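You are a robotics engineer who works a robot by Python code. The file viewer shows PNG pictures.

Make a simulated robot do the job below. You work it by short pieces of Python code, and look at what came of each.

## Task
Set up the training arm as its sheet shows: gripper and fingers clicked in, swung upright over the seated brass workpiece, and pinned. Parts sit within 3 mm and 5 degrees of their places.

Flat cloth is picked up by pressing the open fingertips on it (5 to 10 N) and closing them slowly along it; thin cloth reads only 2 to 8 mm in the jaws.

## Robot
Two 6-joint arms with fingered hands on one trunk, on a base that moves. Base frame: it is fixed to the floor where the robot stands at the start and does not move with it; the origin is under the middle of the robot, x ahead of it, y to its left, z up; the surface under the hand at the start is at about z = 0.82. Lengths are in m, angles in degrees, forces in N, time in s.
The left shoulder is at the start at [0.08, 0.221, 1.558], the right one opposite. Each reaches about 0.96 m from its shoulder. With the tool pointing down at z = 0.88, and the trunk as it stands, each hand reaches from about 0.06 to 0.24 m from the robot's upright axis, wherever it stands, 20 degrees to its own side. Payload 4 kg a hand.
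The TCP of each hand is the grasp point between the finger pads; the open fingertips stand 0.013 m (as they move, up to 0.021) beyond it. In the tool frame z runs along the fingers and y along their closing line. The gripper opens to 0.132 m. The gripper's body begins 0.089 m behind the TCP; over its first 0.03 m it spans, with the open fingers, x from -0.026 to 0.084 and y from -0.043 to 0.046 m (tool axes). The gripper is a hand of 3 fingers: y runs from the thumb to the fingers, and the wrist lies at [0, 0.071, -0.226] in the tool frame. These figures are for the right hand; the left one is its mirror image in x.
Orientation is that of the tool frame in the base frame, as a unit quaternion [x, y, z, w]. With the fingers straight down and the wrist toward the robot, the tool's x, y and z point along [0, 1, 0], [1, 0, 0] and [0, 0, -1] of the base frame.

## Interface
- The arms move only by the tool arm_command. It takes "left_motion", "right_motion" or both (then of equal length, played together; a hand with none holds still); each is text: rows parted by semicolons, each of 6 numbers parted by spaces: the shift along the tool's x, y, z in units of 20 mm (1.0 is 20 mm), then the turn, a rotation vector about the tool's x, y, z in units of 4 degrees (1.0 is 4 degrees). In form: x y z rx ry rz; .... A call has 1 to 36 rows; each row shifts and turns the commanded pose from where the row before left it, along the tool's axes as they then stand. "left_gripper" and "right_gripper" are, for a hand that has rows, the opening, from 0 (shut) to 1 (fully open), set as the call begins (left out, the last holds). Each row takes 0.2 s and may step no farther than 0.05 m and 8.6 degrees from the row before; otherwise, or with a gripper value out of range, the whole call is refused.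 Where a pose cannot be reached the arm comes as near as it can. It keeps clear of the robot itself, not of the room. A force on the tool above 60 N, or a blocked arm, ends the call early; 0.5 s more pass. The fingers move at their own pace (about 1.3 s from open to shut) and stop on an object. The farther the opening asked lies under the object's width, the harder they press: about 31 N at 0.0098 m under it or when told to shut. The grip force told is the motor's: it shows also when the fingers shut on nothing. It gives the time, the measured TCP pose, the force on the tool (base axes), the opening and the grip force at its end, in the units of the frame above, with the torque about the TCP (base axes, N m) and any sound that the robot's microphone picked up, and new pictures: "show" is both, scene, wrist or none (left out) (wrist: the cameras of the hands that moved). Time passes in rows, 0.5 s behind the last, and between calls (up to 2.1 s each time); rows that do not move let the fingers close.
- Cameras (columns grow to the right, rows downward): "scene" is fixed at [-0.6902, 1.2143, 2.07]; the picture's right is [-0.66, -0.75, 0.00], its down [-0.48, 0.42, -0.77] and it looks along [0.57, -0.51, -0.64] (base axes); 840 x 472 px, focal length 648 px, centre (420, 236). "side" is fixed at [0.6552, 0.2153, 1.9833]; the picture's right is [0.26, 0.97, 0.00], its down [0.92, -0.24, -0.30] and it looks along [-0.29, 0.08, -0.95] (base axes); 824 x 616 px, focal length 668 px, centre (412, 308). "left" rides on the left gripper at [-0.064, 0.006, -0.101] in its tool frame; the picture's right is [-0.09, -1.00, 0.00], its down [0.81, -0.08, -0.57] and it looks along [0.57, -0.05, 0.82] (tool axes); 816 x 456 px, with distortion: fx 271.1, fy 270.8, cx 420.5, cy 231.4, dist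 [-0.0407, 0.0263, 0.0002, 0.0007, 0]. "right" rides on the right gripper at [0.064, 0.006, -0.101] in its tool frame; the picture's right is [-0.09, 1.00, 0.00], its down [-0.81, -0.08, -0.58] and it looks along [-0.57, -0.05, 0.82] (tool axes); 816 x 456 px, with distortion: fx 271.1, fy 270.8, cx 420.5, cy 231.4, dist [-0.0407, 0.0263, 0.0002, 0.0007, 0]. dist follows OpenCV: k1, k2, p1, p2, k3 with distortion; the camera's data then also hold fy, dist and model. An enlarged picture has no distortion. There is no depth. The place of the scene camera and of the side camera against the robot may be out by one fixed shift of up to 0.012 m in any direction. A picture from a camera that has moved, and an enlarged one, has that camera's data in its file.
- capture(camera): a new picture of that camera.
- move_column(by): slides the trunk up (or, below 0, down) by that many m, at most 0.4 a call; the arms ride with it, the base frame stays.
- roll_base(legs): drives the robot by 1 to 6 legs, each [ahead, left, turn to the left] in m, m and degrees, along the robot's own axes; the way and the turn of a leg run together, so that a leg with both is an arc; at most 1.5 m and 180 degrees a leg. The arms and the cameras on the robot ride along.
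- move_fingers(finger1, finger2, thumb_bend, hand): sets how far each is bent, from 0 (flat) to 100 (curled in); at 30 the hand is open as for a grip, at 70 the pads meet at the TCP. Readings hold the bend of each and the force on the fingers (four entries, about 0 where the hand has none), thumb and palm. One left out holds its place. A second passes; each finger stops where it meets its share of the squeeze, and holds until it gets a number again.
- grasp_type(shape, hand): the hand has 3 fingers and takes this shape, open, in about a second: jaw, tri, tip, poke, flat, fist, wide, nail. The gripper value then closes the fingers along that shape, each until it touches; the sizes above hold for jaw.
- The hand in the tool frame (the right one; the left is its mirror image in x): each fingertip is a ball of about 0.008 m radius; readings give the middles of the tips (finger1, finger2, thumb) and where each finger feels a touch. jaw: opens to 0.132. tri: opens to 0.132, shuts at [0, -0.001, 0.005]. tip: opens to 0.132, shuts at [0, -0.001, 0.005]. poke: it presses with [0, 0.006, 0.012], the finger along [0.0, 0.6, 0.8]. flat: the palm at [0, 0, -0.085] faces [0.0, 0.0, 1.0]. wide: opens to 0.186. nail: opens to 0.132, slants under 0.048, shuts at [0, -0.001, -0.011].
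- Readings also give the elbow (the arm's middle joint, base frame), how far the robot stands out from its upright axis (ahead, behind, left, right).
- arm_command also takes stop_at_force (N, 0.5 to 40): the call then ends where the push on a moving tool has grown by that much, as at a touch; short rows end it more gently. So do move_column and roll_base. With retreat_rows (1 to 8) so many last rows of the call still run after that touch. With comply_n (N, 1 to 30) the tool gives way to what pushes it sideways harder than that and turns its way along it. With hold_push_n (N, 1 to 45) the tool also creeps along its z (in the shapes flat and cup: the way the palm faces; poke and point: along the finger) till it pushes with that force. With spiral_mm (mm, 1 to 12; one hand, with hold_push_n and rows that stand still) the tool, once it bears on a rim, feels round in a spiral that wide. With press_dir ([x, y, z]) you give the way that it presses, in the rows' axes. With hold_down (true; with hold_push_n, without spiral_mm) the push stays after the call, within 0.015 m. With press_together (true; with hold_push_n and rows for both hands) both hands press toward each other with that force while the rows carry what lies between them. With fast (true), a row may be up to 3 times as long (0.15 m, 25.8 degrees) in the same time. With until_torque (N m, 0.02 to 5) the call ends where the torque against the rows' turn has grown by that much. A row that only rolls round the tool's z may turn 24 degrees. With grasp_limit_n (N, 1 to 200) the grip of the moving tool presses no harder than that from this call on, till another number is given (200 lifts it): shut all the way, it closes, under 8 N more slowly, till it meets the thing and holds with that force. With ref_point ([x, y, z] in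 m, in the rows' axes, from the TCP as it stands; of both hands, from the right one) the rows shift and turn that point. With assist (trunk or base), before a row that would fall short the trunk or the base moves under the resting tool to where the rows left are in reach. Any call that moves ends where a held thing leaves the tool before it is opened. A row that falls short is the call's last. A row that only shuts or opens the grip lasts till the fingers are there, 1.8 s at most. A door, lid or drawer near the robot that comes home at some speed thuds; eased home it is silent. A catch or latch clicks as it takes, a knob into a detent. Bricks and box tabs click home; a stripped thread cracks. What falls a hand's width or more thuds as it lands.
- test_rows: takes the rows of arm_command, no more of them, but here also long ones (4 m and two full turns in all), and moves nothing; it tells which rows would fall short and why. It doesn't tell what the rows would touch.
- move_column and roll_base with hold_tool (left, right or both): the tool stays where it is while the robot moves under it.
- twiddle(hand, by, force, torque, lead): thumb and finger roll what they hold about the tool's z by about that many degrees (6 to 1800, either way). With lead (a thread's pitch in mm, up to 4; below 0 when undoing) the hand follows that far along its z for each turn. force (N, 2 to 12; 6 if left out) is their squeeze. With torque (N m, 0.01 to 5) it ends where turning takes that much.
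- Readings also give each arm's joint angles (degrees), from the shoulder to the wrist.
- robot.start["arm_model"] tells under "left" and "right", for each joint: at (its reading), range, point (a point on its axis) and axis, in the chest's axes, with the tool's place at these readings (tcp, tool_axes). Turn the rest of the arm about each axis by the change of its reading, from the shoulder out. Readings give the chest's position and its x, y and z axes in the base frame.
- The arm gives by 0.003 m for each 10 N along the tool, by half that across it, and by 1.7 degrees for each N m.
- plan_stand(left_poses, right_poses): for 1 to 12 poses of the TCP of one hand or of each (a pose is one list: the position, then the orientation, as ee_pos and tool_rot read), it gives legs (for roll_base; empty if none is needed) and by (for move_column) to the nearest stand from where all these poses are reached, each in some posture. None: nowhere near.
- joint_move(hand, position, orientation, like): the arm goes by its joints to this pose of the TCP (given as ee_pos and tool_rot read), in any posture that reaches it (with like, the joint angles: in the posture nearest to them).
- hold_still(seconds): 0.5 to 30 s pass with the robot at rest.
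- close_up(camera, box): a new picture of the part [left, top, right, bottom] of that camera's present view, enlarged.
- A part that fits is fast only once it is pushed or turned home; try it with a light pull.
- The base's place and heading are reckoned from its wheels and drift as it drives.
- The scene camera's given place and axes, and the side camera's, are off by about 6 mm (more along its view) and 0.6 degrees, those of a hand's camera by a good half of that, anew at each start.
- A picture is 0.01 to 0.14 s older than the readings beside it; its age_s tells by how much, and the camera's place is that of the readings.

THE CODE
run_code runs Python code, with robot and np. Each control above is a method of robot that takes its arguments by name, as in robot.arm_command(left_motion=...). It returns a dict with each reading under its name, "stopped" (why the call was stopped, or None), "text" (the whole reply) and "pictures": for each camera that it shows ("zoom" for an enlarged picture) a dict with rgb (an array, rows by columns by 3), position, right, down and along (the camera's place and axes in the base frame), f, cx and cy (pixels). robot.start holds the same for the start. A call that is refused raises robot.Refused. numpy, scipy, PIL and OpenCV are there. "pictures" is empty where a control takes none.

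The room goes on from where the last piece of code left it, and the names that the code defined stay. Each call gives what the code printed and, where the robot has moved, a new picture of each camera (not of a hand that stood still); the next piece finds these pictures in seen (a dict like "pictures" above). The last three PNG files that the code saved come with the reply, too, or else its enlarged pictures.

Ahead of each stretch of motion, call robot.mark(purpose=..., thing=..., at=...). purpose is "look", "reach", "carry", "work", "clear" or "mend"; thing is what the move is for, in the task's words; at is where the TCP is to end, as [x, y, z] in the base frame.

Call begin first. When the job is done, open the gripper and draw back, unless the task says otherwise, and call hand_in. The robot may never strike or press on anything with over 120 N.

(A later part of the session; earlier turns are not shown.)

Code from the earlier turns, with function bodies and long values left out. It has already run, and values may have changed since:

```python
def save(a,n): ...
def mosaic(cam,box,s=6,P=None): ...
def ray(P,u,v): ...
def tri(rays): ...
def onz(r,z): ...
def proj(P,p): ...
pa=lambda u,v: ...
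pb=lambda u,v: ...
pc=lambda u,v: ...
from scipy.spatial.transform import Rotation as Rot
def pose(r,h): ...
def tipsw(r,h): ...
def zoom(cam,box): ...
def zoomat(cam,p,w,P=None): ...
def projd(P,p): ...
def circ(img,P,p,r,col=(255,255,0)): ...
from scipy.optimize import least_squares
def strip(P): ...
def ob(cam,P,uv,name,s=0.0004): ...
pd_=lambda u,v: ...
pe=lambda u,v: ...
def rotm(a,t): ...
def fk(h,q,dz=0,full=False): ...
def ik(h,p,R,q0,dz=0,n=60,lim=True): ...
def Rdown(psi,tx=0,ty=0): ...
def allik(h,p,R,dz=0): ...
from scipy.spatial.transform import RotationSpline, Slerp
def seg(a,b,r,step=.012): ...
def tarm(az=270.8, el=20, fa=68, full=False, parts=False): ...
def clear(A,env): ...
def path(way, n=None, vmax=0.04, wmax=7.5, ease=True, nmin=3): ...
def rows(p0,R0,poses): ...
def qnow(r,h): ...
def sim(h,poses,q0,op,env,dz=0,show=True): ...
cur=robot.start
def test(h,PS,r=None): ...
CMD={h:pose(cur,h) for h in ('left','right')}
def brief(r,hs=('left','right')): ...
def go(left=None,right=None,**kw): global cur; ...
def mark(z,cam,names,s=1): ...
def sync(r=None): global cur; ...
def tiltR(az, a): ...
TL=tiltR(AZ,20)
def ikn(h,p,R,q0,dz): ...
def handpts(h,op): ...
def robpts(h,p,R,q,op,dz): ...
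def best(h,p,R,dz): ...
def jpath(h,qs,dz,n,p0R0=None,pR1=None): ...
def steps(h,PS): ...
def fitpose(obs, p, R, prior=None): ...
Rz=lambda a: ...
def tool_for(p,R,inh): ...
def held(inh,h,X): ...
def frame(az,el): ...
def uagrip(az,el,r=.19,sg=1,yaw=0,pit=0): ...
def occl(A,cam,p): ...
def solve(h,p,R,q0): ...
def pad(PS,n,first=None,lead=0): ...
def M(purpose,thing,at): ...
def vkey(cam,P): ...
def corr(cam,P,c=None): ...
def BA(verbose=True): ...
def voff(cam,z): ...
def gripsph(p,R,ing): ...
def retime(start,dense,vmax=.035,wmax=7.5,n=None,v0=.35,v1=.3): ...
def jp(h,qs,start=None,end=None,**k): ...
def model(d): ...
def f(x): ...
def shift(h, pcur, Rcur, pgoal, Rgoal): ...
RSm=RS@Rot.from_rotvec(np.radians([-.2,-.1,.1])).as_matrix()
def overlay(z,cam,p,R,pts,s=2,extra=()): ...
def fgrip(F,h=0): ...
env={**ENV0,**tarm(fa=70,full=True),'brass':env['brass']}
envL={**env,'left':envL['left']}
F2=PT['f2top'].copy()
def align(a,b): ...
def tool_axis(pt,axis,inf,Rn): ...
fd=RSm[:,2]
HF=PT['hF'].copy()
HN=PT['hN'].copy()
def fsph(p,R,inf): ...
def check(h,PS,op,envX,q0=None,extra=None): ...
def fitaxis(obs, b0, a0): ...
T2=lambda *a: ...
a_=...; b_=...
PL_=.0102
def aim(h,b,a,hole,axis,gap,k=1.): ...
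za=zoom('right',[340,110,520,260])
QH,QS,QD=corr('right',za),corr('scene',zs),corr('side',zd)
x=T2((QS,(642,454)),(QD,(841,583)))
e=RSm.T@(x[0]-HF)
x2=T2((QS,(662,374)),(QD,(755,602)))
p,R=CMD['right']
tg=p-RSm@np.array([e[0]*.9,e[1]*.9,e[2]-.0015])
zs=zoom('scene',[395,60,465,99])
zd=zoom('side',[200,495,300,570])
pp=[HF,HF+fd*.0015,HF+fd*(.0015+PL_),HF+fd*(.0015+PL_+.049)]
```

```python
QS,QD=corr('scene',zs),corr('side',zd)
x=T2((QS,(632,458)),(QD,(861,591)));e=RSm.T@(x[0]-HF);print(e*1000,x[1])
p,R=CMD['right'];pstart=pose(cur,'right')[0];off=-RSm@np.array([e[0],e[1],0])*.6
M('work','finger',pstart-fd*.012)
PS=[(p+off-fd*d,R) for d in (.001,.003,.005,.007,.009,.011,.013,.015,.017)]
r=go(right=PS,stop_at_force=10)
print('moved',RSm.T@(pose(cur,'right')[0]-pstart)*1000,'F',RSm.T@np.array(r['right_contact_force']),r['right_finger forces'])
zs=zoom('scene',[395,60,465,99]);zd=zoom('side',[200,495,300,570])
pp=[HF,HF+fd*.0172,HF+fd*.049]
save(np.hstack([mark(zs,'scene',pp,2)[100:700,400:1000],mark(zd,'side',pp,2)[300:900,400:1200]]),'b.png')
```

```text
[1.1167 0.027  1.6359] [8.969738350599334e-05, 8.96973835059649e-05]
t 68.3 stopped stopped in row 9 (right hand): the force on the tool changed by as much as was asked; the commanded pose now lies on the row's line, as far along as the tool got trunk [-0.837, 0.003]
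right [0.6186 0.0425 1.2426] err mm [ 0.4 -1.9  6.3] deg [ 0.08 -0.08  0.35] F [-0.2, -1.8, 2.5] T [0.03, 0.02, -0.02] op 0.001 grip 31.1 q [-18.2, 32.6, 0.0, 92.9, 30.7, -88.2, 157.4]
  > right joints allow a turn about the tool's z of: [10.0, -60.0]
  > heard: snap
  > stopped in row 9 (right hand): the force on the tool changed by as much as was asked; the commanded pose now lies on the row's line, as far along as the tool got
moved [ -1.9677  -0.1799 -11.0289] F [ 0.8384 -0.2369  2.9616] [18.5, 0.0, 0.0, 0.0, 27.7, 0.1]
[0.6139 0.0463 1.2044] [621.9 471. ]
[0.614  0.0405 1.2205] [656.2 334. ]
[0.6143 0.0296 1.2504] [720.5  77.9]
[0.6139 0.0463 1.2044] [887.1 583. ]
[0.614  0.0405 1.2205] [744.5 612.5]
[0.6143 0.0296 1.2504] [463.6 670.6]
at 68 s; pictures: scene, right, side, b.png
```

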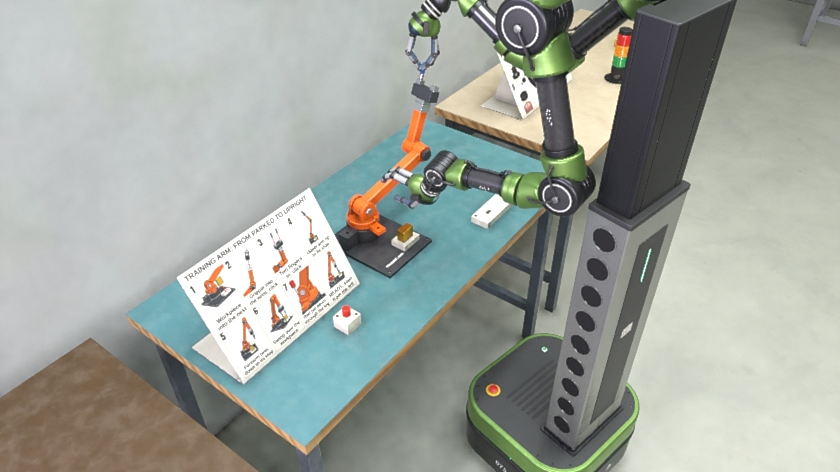

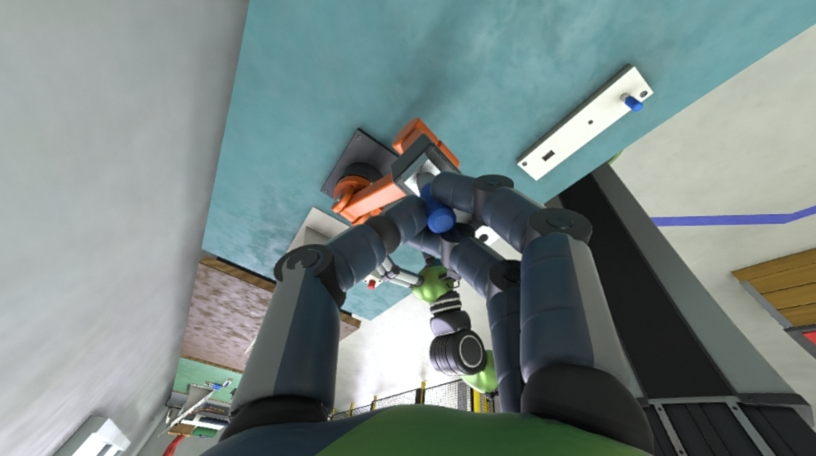

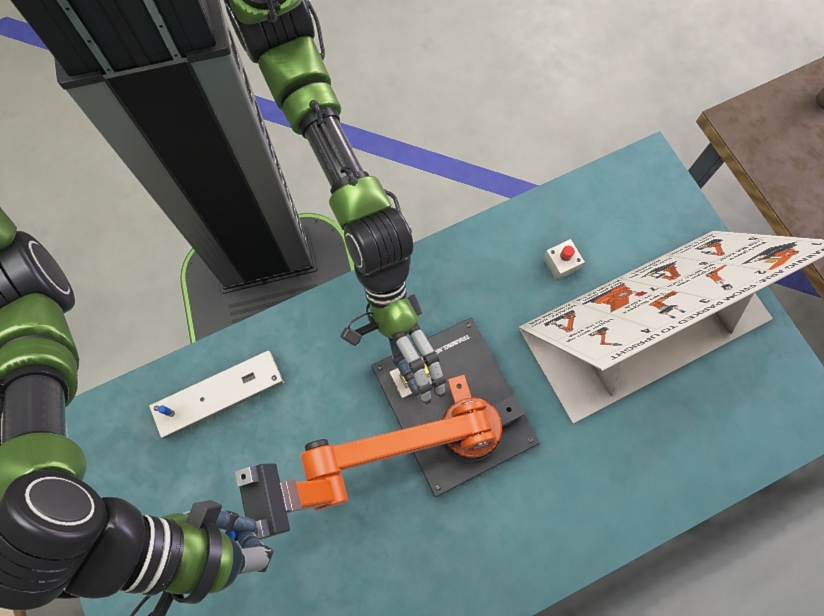

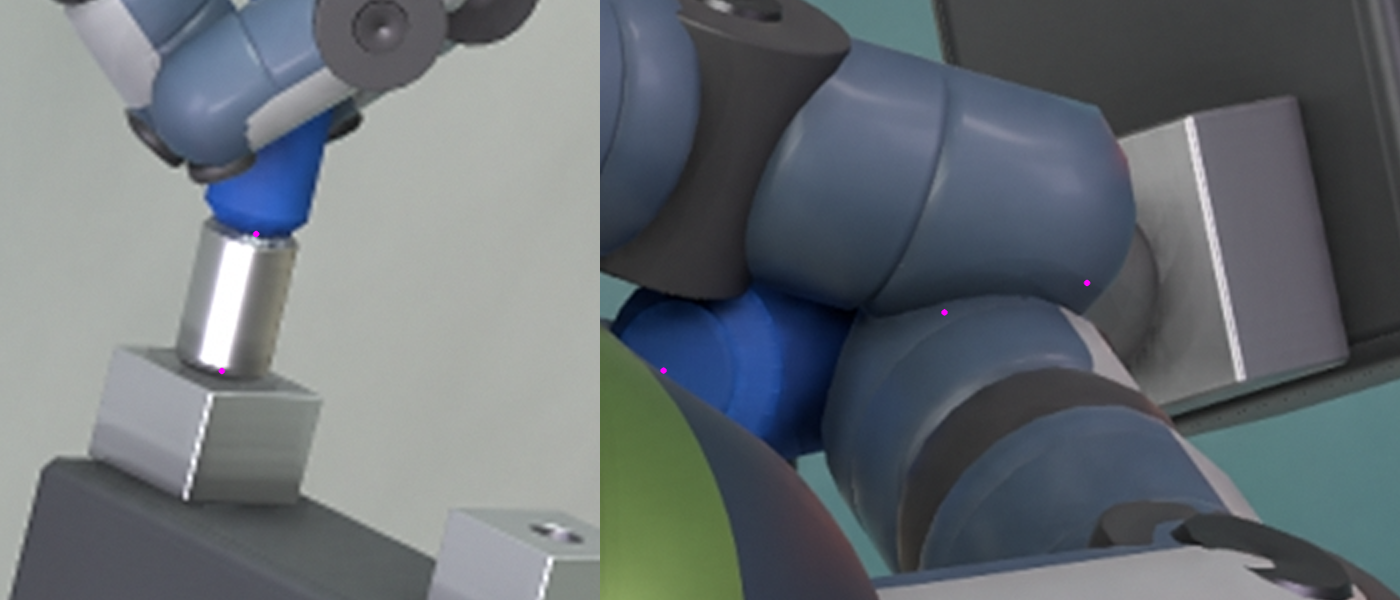

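```python
p,R=pose(cur,'right');pin_=p;CMD['right']=(p-fd*.0012,CMD['right'][1]);p,R=CMD['right']
M('work','finger',pin_)
r=go(right=[(p+fd*d,R) for d in (.002,.004,.004,.004)])
print('moved',RSm.T@(pose(cur,'right')[0]-pin_)*1000,'F',RSm.T@np.array(r['right_contact_force']),r['right_finger forces'])
zs=zoom('scene',[395,60,465,99]);save(mark(zs,'scene',pp,2)[100:700,400:1100],'b.png')
```

```text
t 69.1 stopped None trunk [-0.837, 0.003]
right [0.6183 0.0414 1.2427] err mm [-0.3 -0.1 -2.5] deg [0.01 0.06 0.36] F [0.8, -0.5, -3.2] T [0.08, 0.0, 0.0] op 0.0006 grip 30.6 q [-18.1, 32.4, 0.0, 93.4, 30.8, -88.6, 157.5]
  > right joints allow a turn about the tool's z of: [10.0, -60.0]
moved [ 0.9957 -0.3187  0.4659] F [ 1.5712  0.8001 -2.8322] [18.4, 0.0, 0.0, 0.0, 26.6, 0.1]
[0.6139 0.0463 1.2044] [621.9 471. ]
[0.614  0.0405 1.2205] [656.2 334. ]
[0.6143 0.0296 1.2504] [720.5  77.9]
at 69 s; pictures: scene, side, b.png
```

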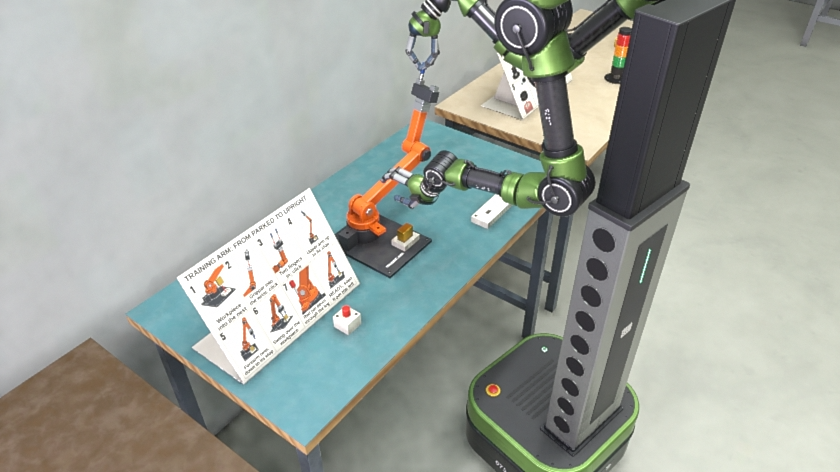

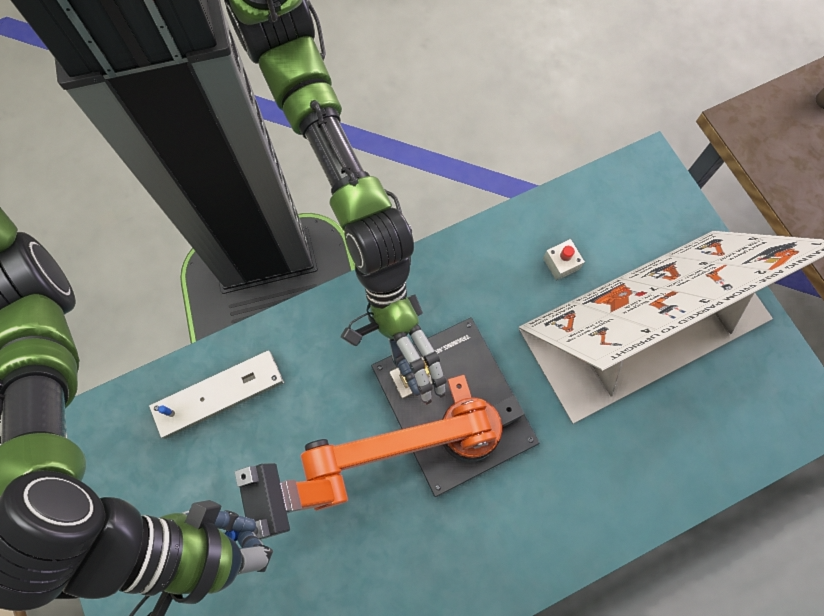

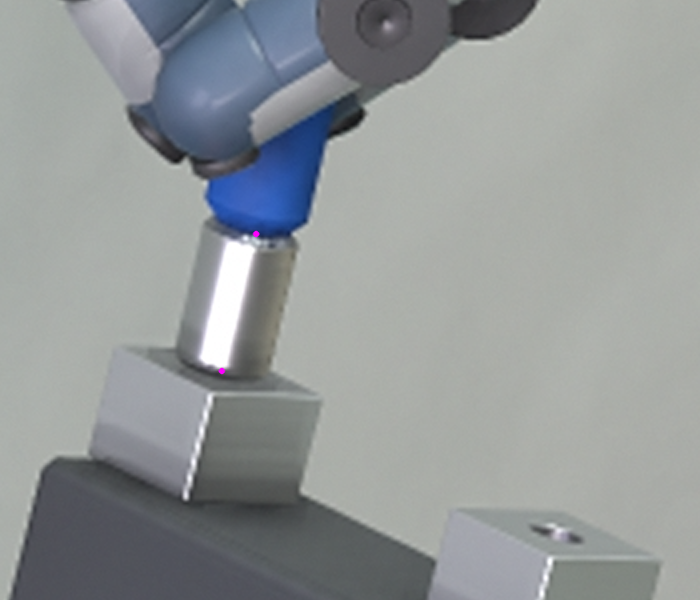

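```python
env['fiF']=seg(HF,HF+fd*.044,.007);envL={**env,'left':envL['left']}
RF=Rdown(-118,0,0)
def fgrip(F,h=0): return F+[0,0,-.013+h]-RF@np.array([.0012,.008,.004])
p,R=CMD['right'];qR=qnow(cur,'right')
out=[(p+fd*d,R) for d in (-.002,-.002,-.002,.006,.02,.034)]
q1=solve('right',*out[-1],qR);qF=solve('right',fgrip(F2,.032),RF,[-10,-17,102,31,-57,120])
qa=solve('right',out[-1][0]+[-.035,-.07,-.005],R,q1);qb=solve('right',fgrip(F2,.085)+[.012,.003,0],RF,qF)
qc=solve('right',np.array([.49,-.095,1.14]),Slerp([0,1],Rot.from_matrix([R,RF]))(.4).as_matrix(),(qa+qb)/2)
PS=jp('right',[q1,qa,qc,qb,qF],out[-1],(fgrip(F2,.032),RF),v1=.15,vmax=.044,wmax=8)
cl,ok=check('right',out+PS,.04,envL)
if ok and min(cl[6:-1])>=12:
    M('clear','finger',out[-1][0]);r=go(right=out,right_gripper=.33)
    M('reach','finger',fgrip(F2));r=go(right=PS)
    za=zoom('right',[280,60,580,260]);save(mark(za,'right',['f2top',F2-[0,0,.049],'tscrew-y','tray+x-y','tray-x-y'],2),'a.png')
    zs=zoom('scene',[395,58,465,97]);zd=zoom('side',[205,455,315,545]);save(np.hstack([mark(zs,'scene',[HN,HF,HF+fd*.049],2)[:,400:1200],mark(zd,'side',[HN,HF,HF+fd*.049],2)[:944,100:1000]]),'b.png')
```

```text
clear [5, 5, 5, 5, 10, 21, 21, 24, 42, 50, 61, 68, 73, 89, 117, 116, 79, 41, 21, 16] 
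q [ -18.  -17.   93.   31. -100.  115.] [ -6.  35. 117.  36. -64. 159.] [0.043 2.631] every row is in reach
t 71.4 stopped None trunk [-0.837, 0.003]
right [0.6169 0.0307 1.275 ] err mm [-2.   0.7 -2.2] deg [-0.03 -0.05  0.35] F [0.1, 0.3, -0.3] T [0.0, -0.04, 0.0] op 0.0435 grip 0.1 q [-17.0, 34.7, 0.0, 95.8, 31.5, -93.0, 159.1]
  > right joints allow a turn about the tool's z of: [10.0, -60.0]
t 75.4 stopped None trunk [-0.837, 0.003]
right [ 0.3785 -0.1267  0.9144] err mm [-0.8 -1.3 -0.2] deg [-0.    0.   -0.13] F [0.5, -0.3, -0.6] T [-0.01, -0.02, 0.01] op 0.0435 grip 0.0 q [-7.0, -16.3, 0.0, 100.1, 36.1, -63.3, 114.3]
  > right joints allow a turn about the tool's z of: [40.0, -80.0]
f2top [834.5 596.2]
[ 0.3766 -0.133   0.8426] [822.9 450.5]
tscrew-y [1006.6  454.6]
tray+x-y [832.7 141. ]
tray-x-y [1096.1  451.8]
[0.5538 0.0455 1.2048] [958.9 681. ]
[0.6139 0.0463 1.2044] [621.9 519. ]
[0.6143 0.0296 1.2504] [720.5 125.9]
[0.5538 0.0455 1.2048] [594.5 292.5]
[0.6139 0.0463 1.2044] [ 739.7 1033.5]
[0.6143 0.0296 1.2504] [ 386.8 1106.4]
at 75 s; pictures: scene, right, side, a.png, b.png
```

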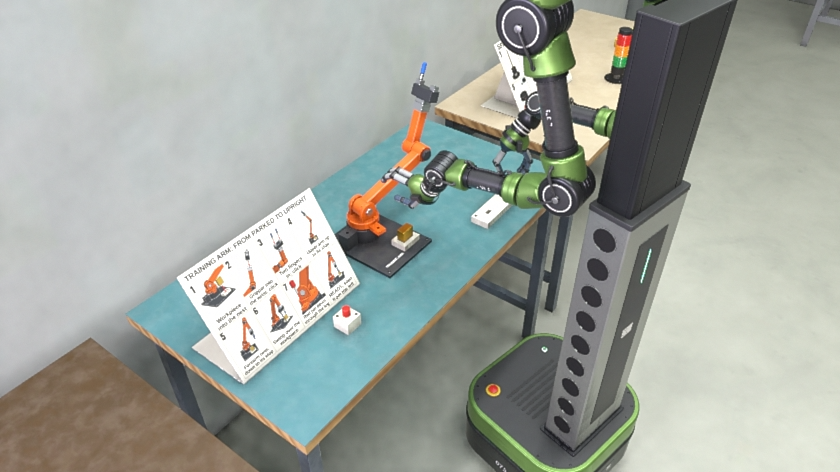

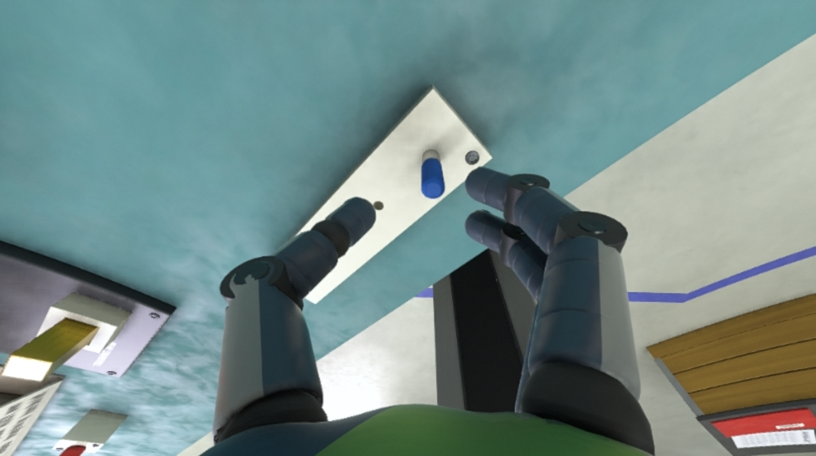

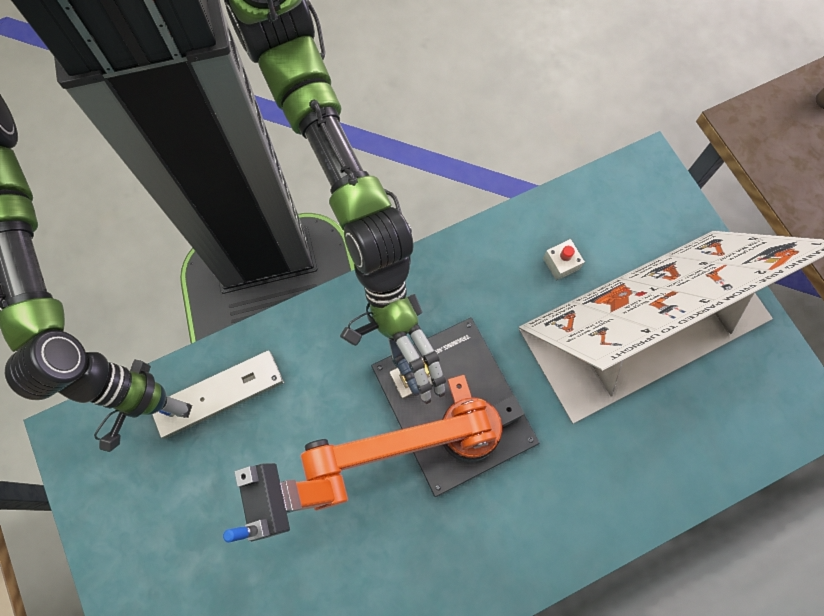

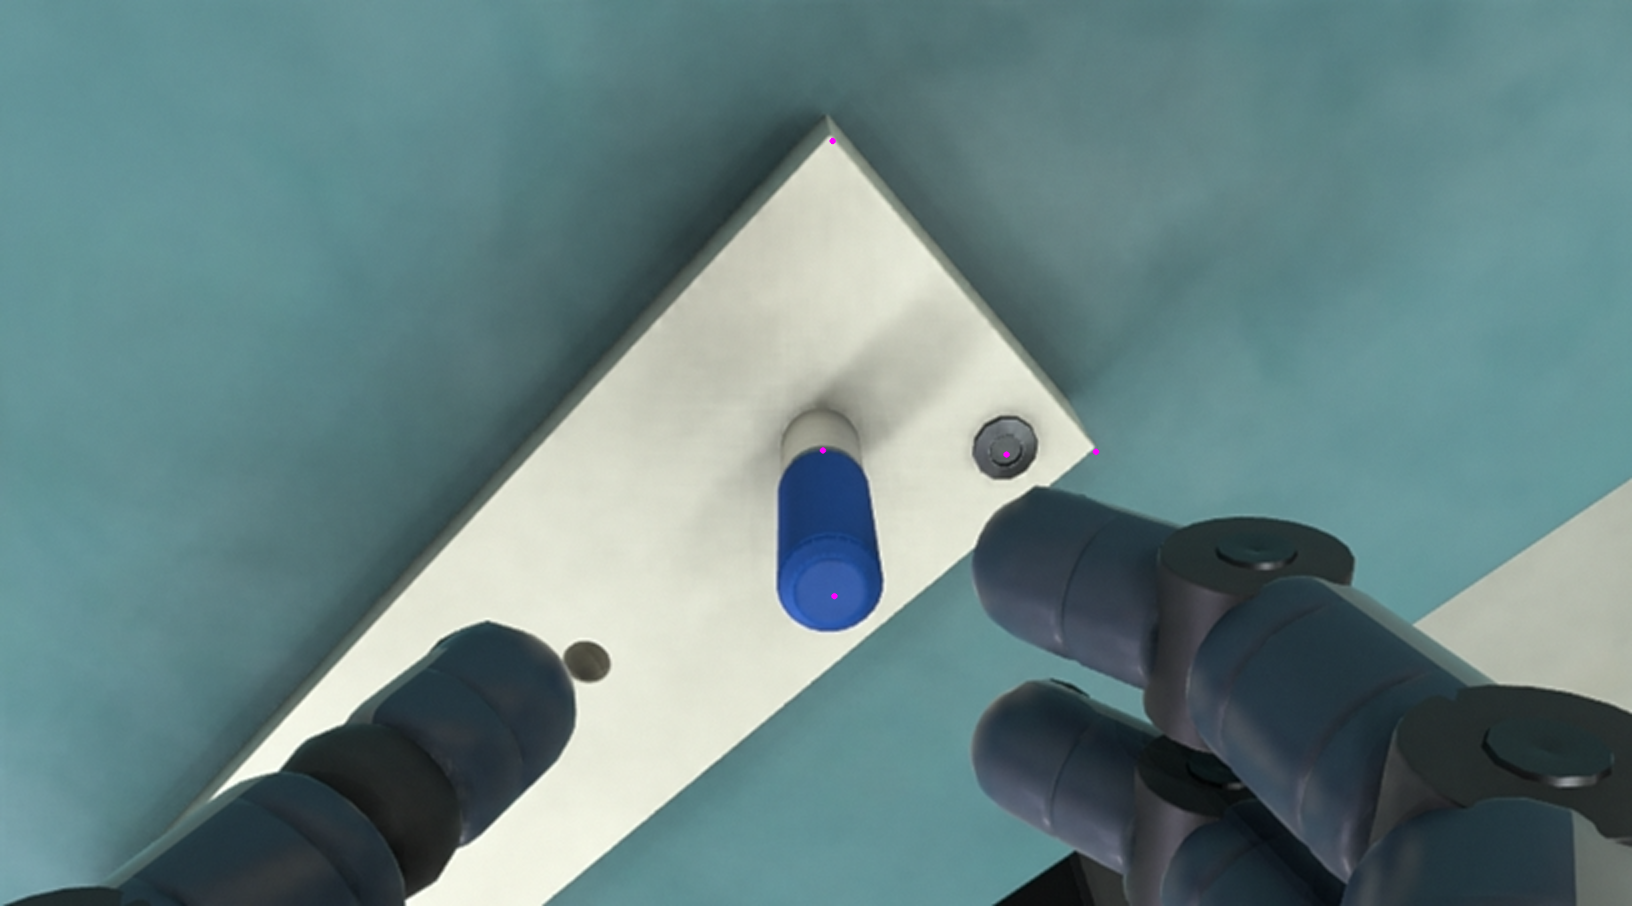

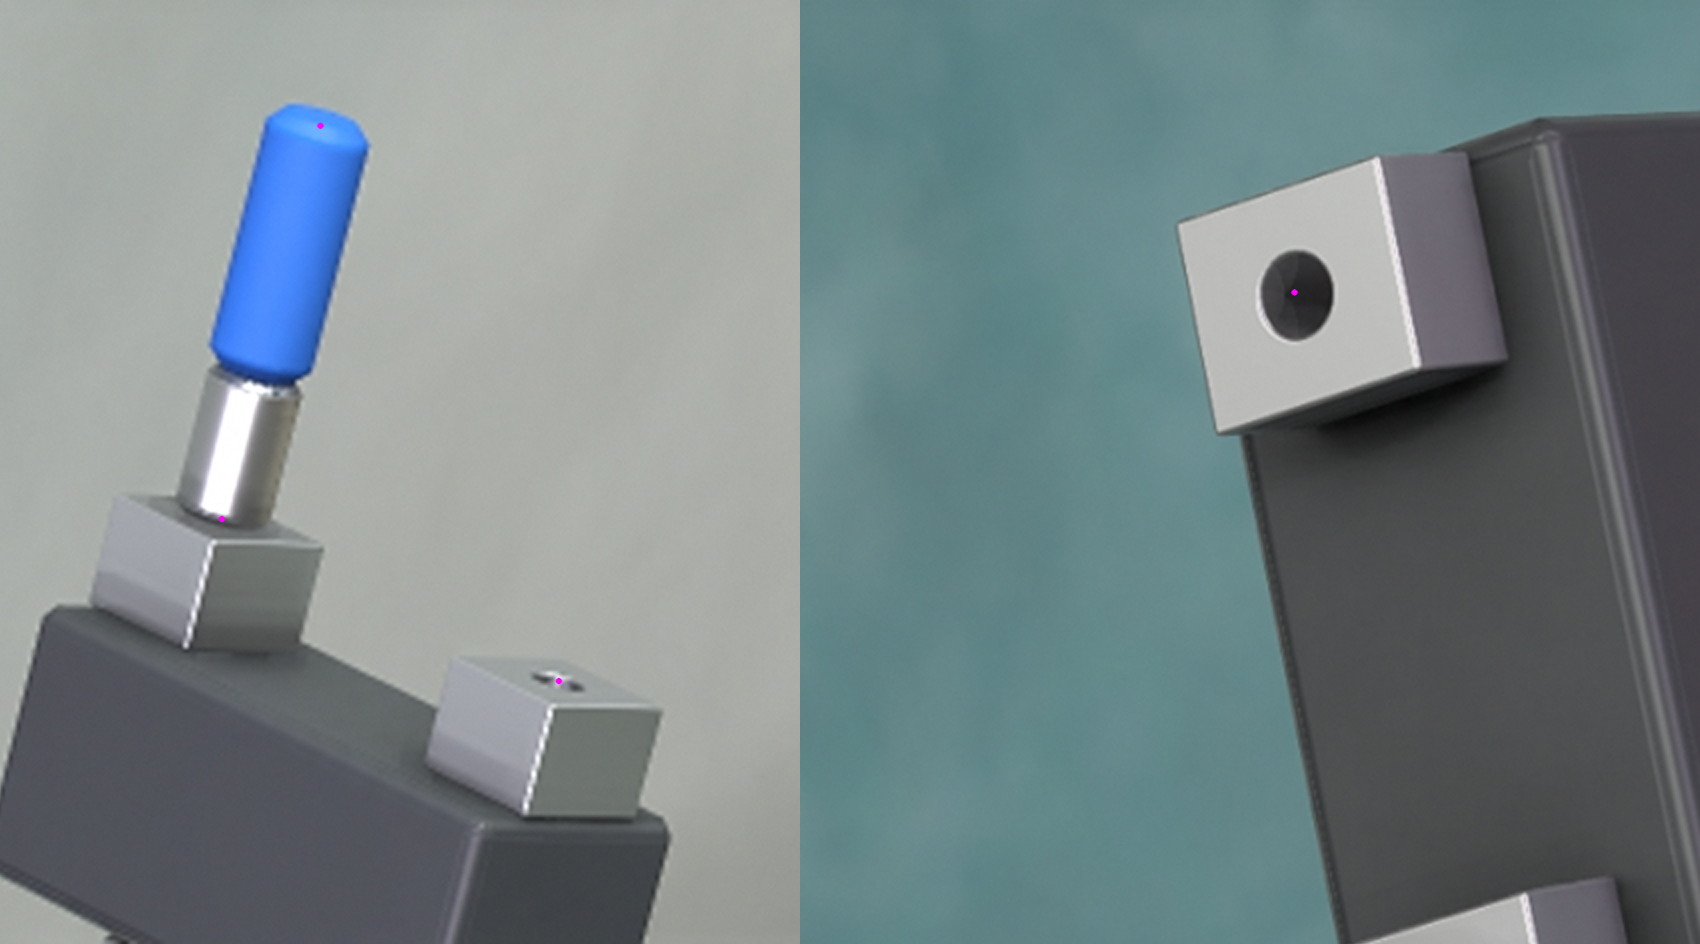

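```python
p,R=pose(cur,'right');CMD['right']=((p+CMD['right'][0])/2+[-.0001,-.0002,0],CMD['right'][1])
r=go(right=path([CMD['right'],(fgrip(F2),RF)],vmax=.014))
p,R=pose(cur,'right');print(R.T@(F2-[0,0,.013]-p))
r=go(right=[CMD['right']],right_gripper=.012)
print(r['right_fingertips'],r['right_finger forces'],r['right_bend'])
za=zoom('right',[340,110,520,260]);save(mark(za,'right',['f2top',F2-[0,0,.049],'tscrew-y','tray+x-y','tray-x-y'],2),'a.png')
```

```text
t 76.7 stopped None trunk [-0.837, 0.003]
right [ 0.3801 -0.1234  0.8825] err mm [ 0.8  2.  -0.1] deg [ 0.   -0.   -0.13] F [-0.4, 0.4, 0.1] T [0.02, 0.02, -0.04] op 0.0435 grip 0.1 q [-7.4, -14.9, 0.0, 93.6, 37.7, -59.0, 111.1]
  > right joints allow a turn about the tool's z of: [40.0, -100.0]
[0.0014 0.0101 0.0039]
t 79.0 stopped None trunk [-0.837, 0.003]
right [ 0.3799 -0.1236  0.8813] err mm [ 0.6  1.8 -1.3] deg [-0.11  0.03 -0.13] F [0.2, -1.1, 0.1] T [-0.07, -0.04, 0.01] op 0.002 grip 28.3 q [-7.4, -14.9, 0.0, 93.6, 37.6, -58.9, 111.0]
  > right joints allow a turn about the tool's z of: [40.0, -100.0]
[[0.0115, 0.0111, 0.0062], [-0.0127, 0.002, 0.0027], [-0.0008, -0.0042, 0.002]] [16.4, 6.0, 0.0, 0.0, 16.7, 0.0] [68.0, 73.0, 74.0]
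f2top [858.3 706.3]
[ 0.3766 -0.133   0.8426] [835.7 425.5]
tscrew-y [1123.4  432.6]
tray+x-y [853.7 -48.2]
tray-x-y [1262.9  427.6]
at 79 s; pictures: scene, right, side, a.png
```

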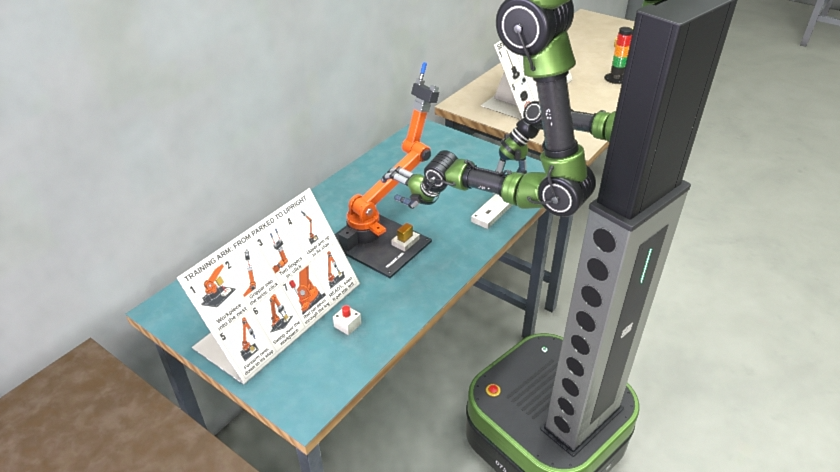

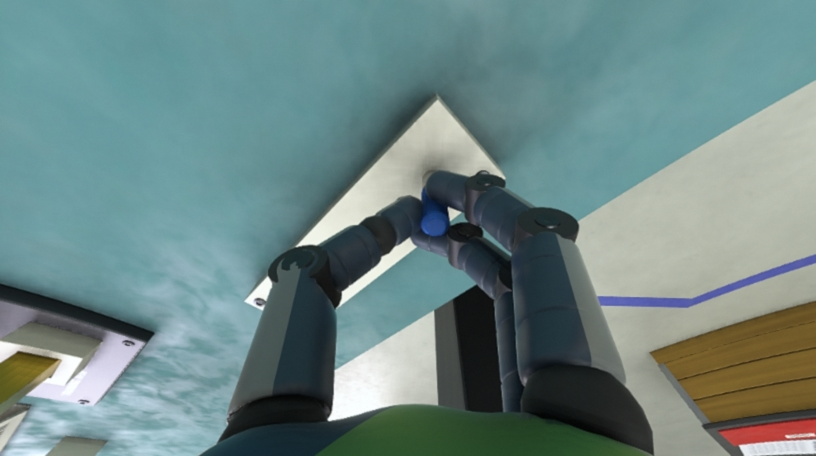

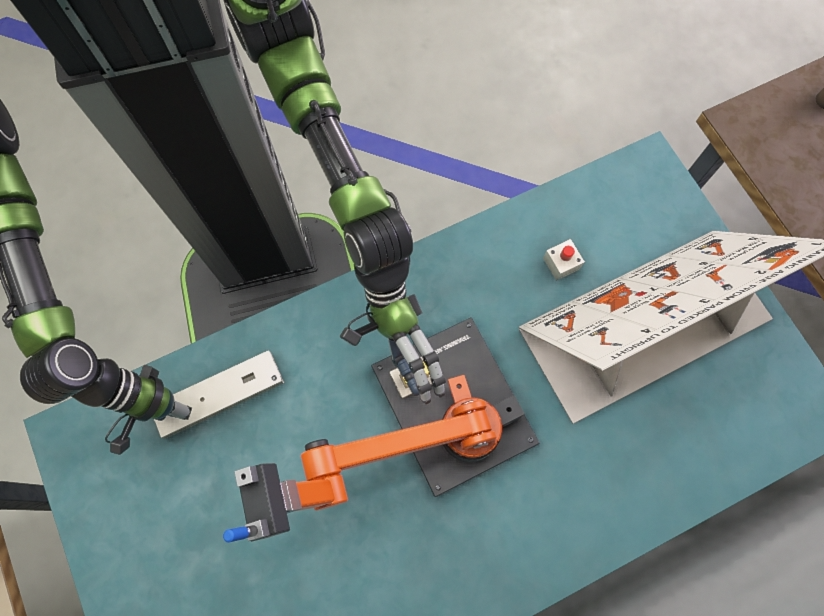

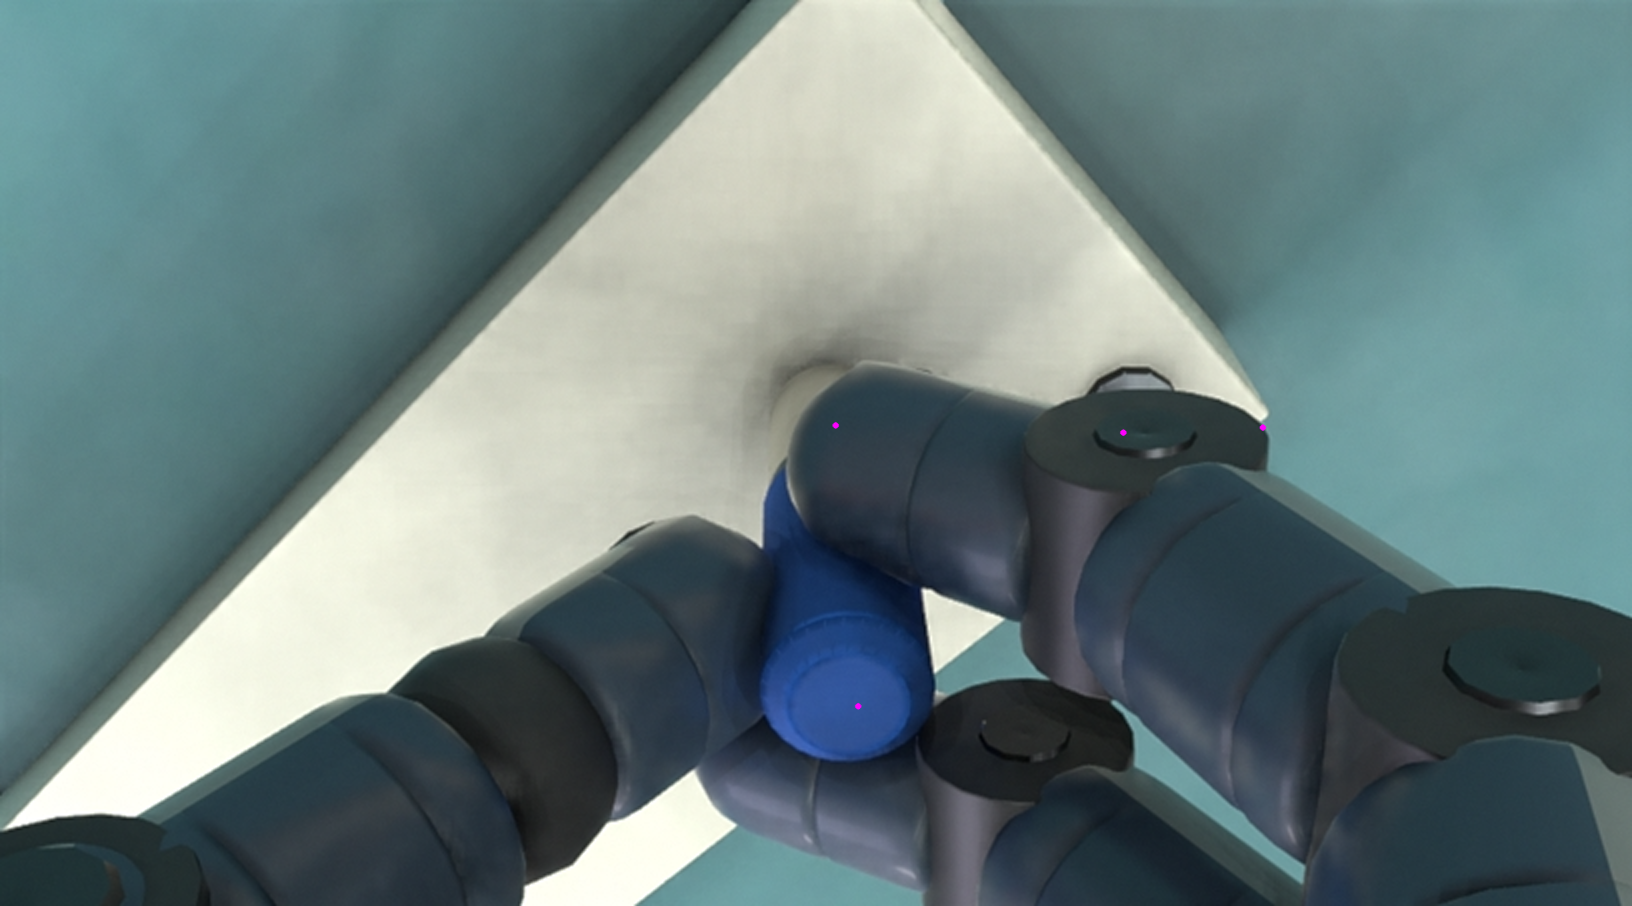

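```python
Q=corr('right',za);top=onz(ray(Q,850/2,704/2),F2[2]);base=onz(ray(Q,830/2,418/2),F2[2]-.049);p,R=pose(cur,'right')
ax=(top-base)/np.linalg.norm(top-base);inf=(R.T@(base-p),R.T@ax);print(inf)
CMD['right']=(CMD['right'][0]+[.0003,.0008,-.0003],CMD['right'][1])
HN=HN+[.0002,0,0]
pI,RI=tool_axis(HN+fd*.02,fd,inf,TL@Rdown(-126))
p,R=CMD['right'];qR=qnow(cur,'right');lift=[(p+[0,0,z],R) for z in (.004,.012,.026)]
q1=solve('right',*lift[-1],qR);qI=solve('right',pI,RI,[-13,29,107,44,-92,157]);print(qI)
qa=solve('right',pI+[-.025,-.045,.004],RI,qI);qb=solve('right',p+[.015,.008,.09],R,q1)
qc=solve('right',np.array([.46,-.085,1.15]),Slerp([0,1],Rot.from_matrix([R,RI]))(.6).as_matrix(),(qa+qb)/2)
qd=solve('right',pI+fd*.008+[-.002,-.002,0],RI,qI)
PS=lift+jp('right',[q1,qb,qc,qa,qd],lift[-1],(pI+fd*.008+[-.002,-.002,0],RI),v0=.55,v1=.3,vmax=.043,wmax=8)+[(pI+fd*.003,RI),(pI,RI)]
envL.pop('f2',None);env.pop('f2',None)
cl,ok=check('right',PS,.005,envL);c2=[round(min(clear(fsph(*x,inf),envL).values())*1000) for x in PS];print(c2)
if ok and min(cl)>=18 and min(c2[:-4])>15:
    M('carry','finger',pI-fd*.02);r=go(right=PS);print(r['right_fingertips'],r['right_finger forces'])
    za=zoom('right',[340,110,520,260]);zs=zoom('scene',[400,60,470,99]);zd=zoom('side',[185,440,285,515])
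    pp=[HN,HN+fd*(.02-PL_),HN+fd*.02,HN+fd*.069]
    save(mark(za,'right',pp,2),'a.png');save(mark(zs,'scene',pp,2),'b.png');save(mark(zd,'side',pp,2),'c.png')
```

```text
(array([0.0023, 0.0093, 0.0387]), array([-0.0113,  0.0003, -0.9999]))
[-15.559   22.4445 110.4513  39.034  -87.9791 161.6119]
clear [196, 193, 189, 179, 168, 160, 148, 121, 100, 87, 78, 73, 72, 65, 61, 46, 41, 38, 37] 
q [-16. -16.  95.  33. -93. 112.] [ -5.  23. 123.  42. -60. 162.] [0.038 2.841] every row is in reach
[282, 279, 274, 263, 249, 235, 222, 206, 182, 161, 139, 112, 83, 60, 36, 16, 9, 3, 0]
t 83.9 stopped None trunk [-0.837, 0.003]
right [0.5569 0.0347 1.2603] err mm [-1.5  1.1 -2.6] deg [0.02 0.23 0.3 ] F [-0.2, 0.6, -0.5] T [-0.01, 0.02, -0.01] op 0.0 grip 30.6 q [-15.5, 22.3, 0.0, 110.1, 39.4, -87.8, 161.2]
  > right joints allow a turn about the tool's z of: [10.0, -60.0]
[[0.0119, 0.0041, 0.003], [-0.0123, -0.0005, 0.0015], [-0.0005, 0.0003, 0.0]] [17.1, 0.0, 0.1, 0.0, 0.1, 0.1]
[0.554  0.0455 1.2048] [822.4 324.2]
[0.5541 0.0422 1.214 ] [825.4 361.4]
[0.5542 0.0387 1.2236] [828.8 404.2]
[0.5546 0.022  1.2697] [851.8 694.1]
[0.554  0.0455 1.2048] [837.8 632.4]
[0.5541 0.0422 1.214 ] [858.5 553.4]
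[0.5542 0.0387 1.2236] [880.1 470.8]
[0.5546 0.022  1.2697] [985.2  68.5]
[0.554  0.0455 1.2048] [959.8 600.1]
[0.5541 0.0422 1.214 ] [879.  605.6]
[0.5542 0.0387 1.2236] [792.9 611.4]
[0.5546 0.022  1.2697] [346.1 641.6]
at 84 s; pictures: scene, right, side, a.png, b.png, c.png
```

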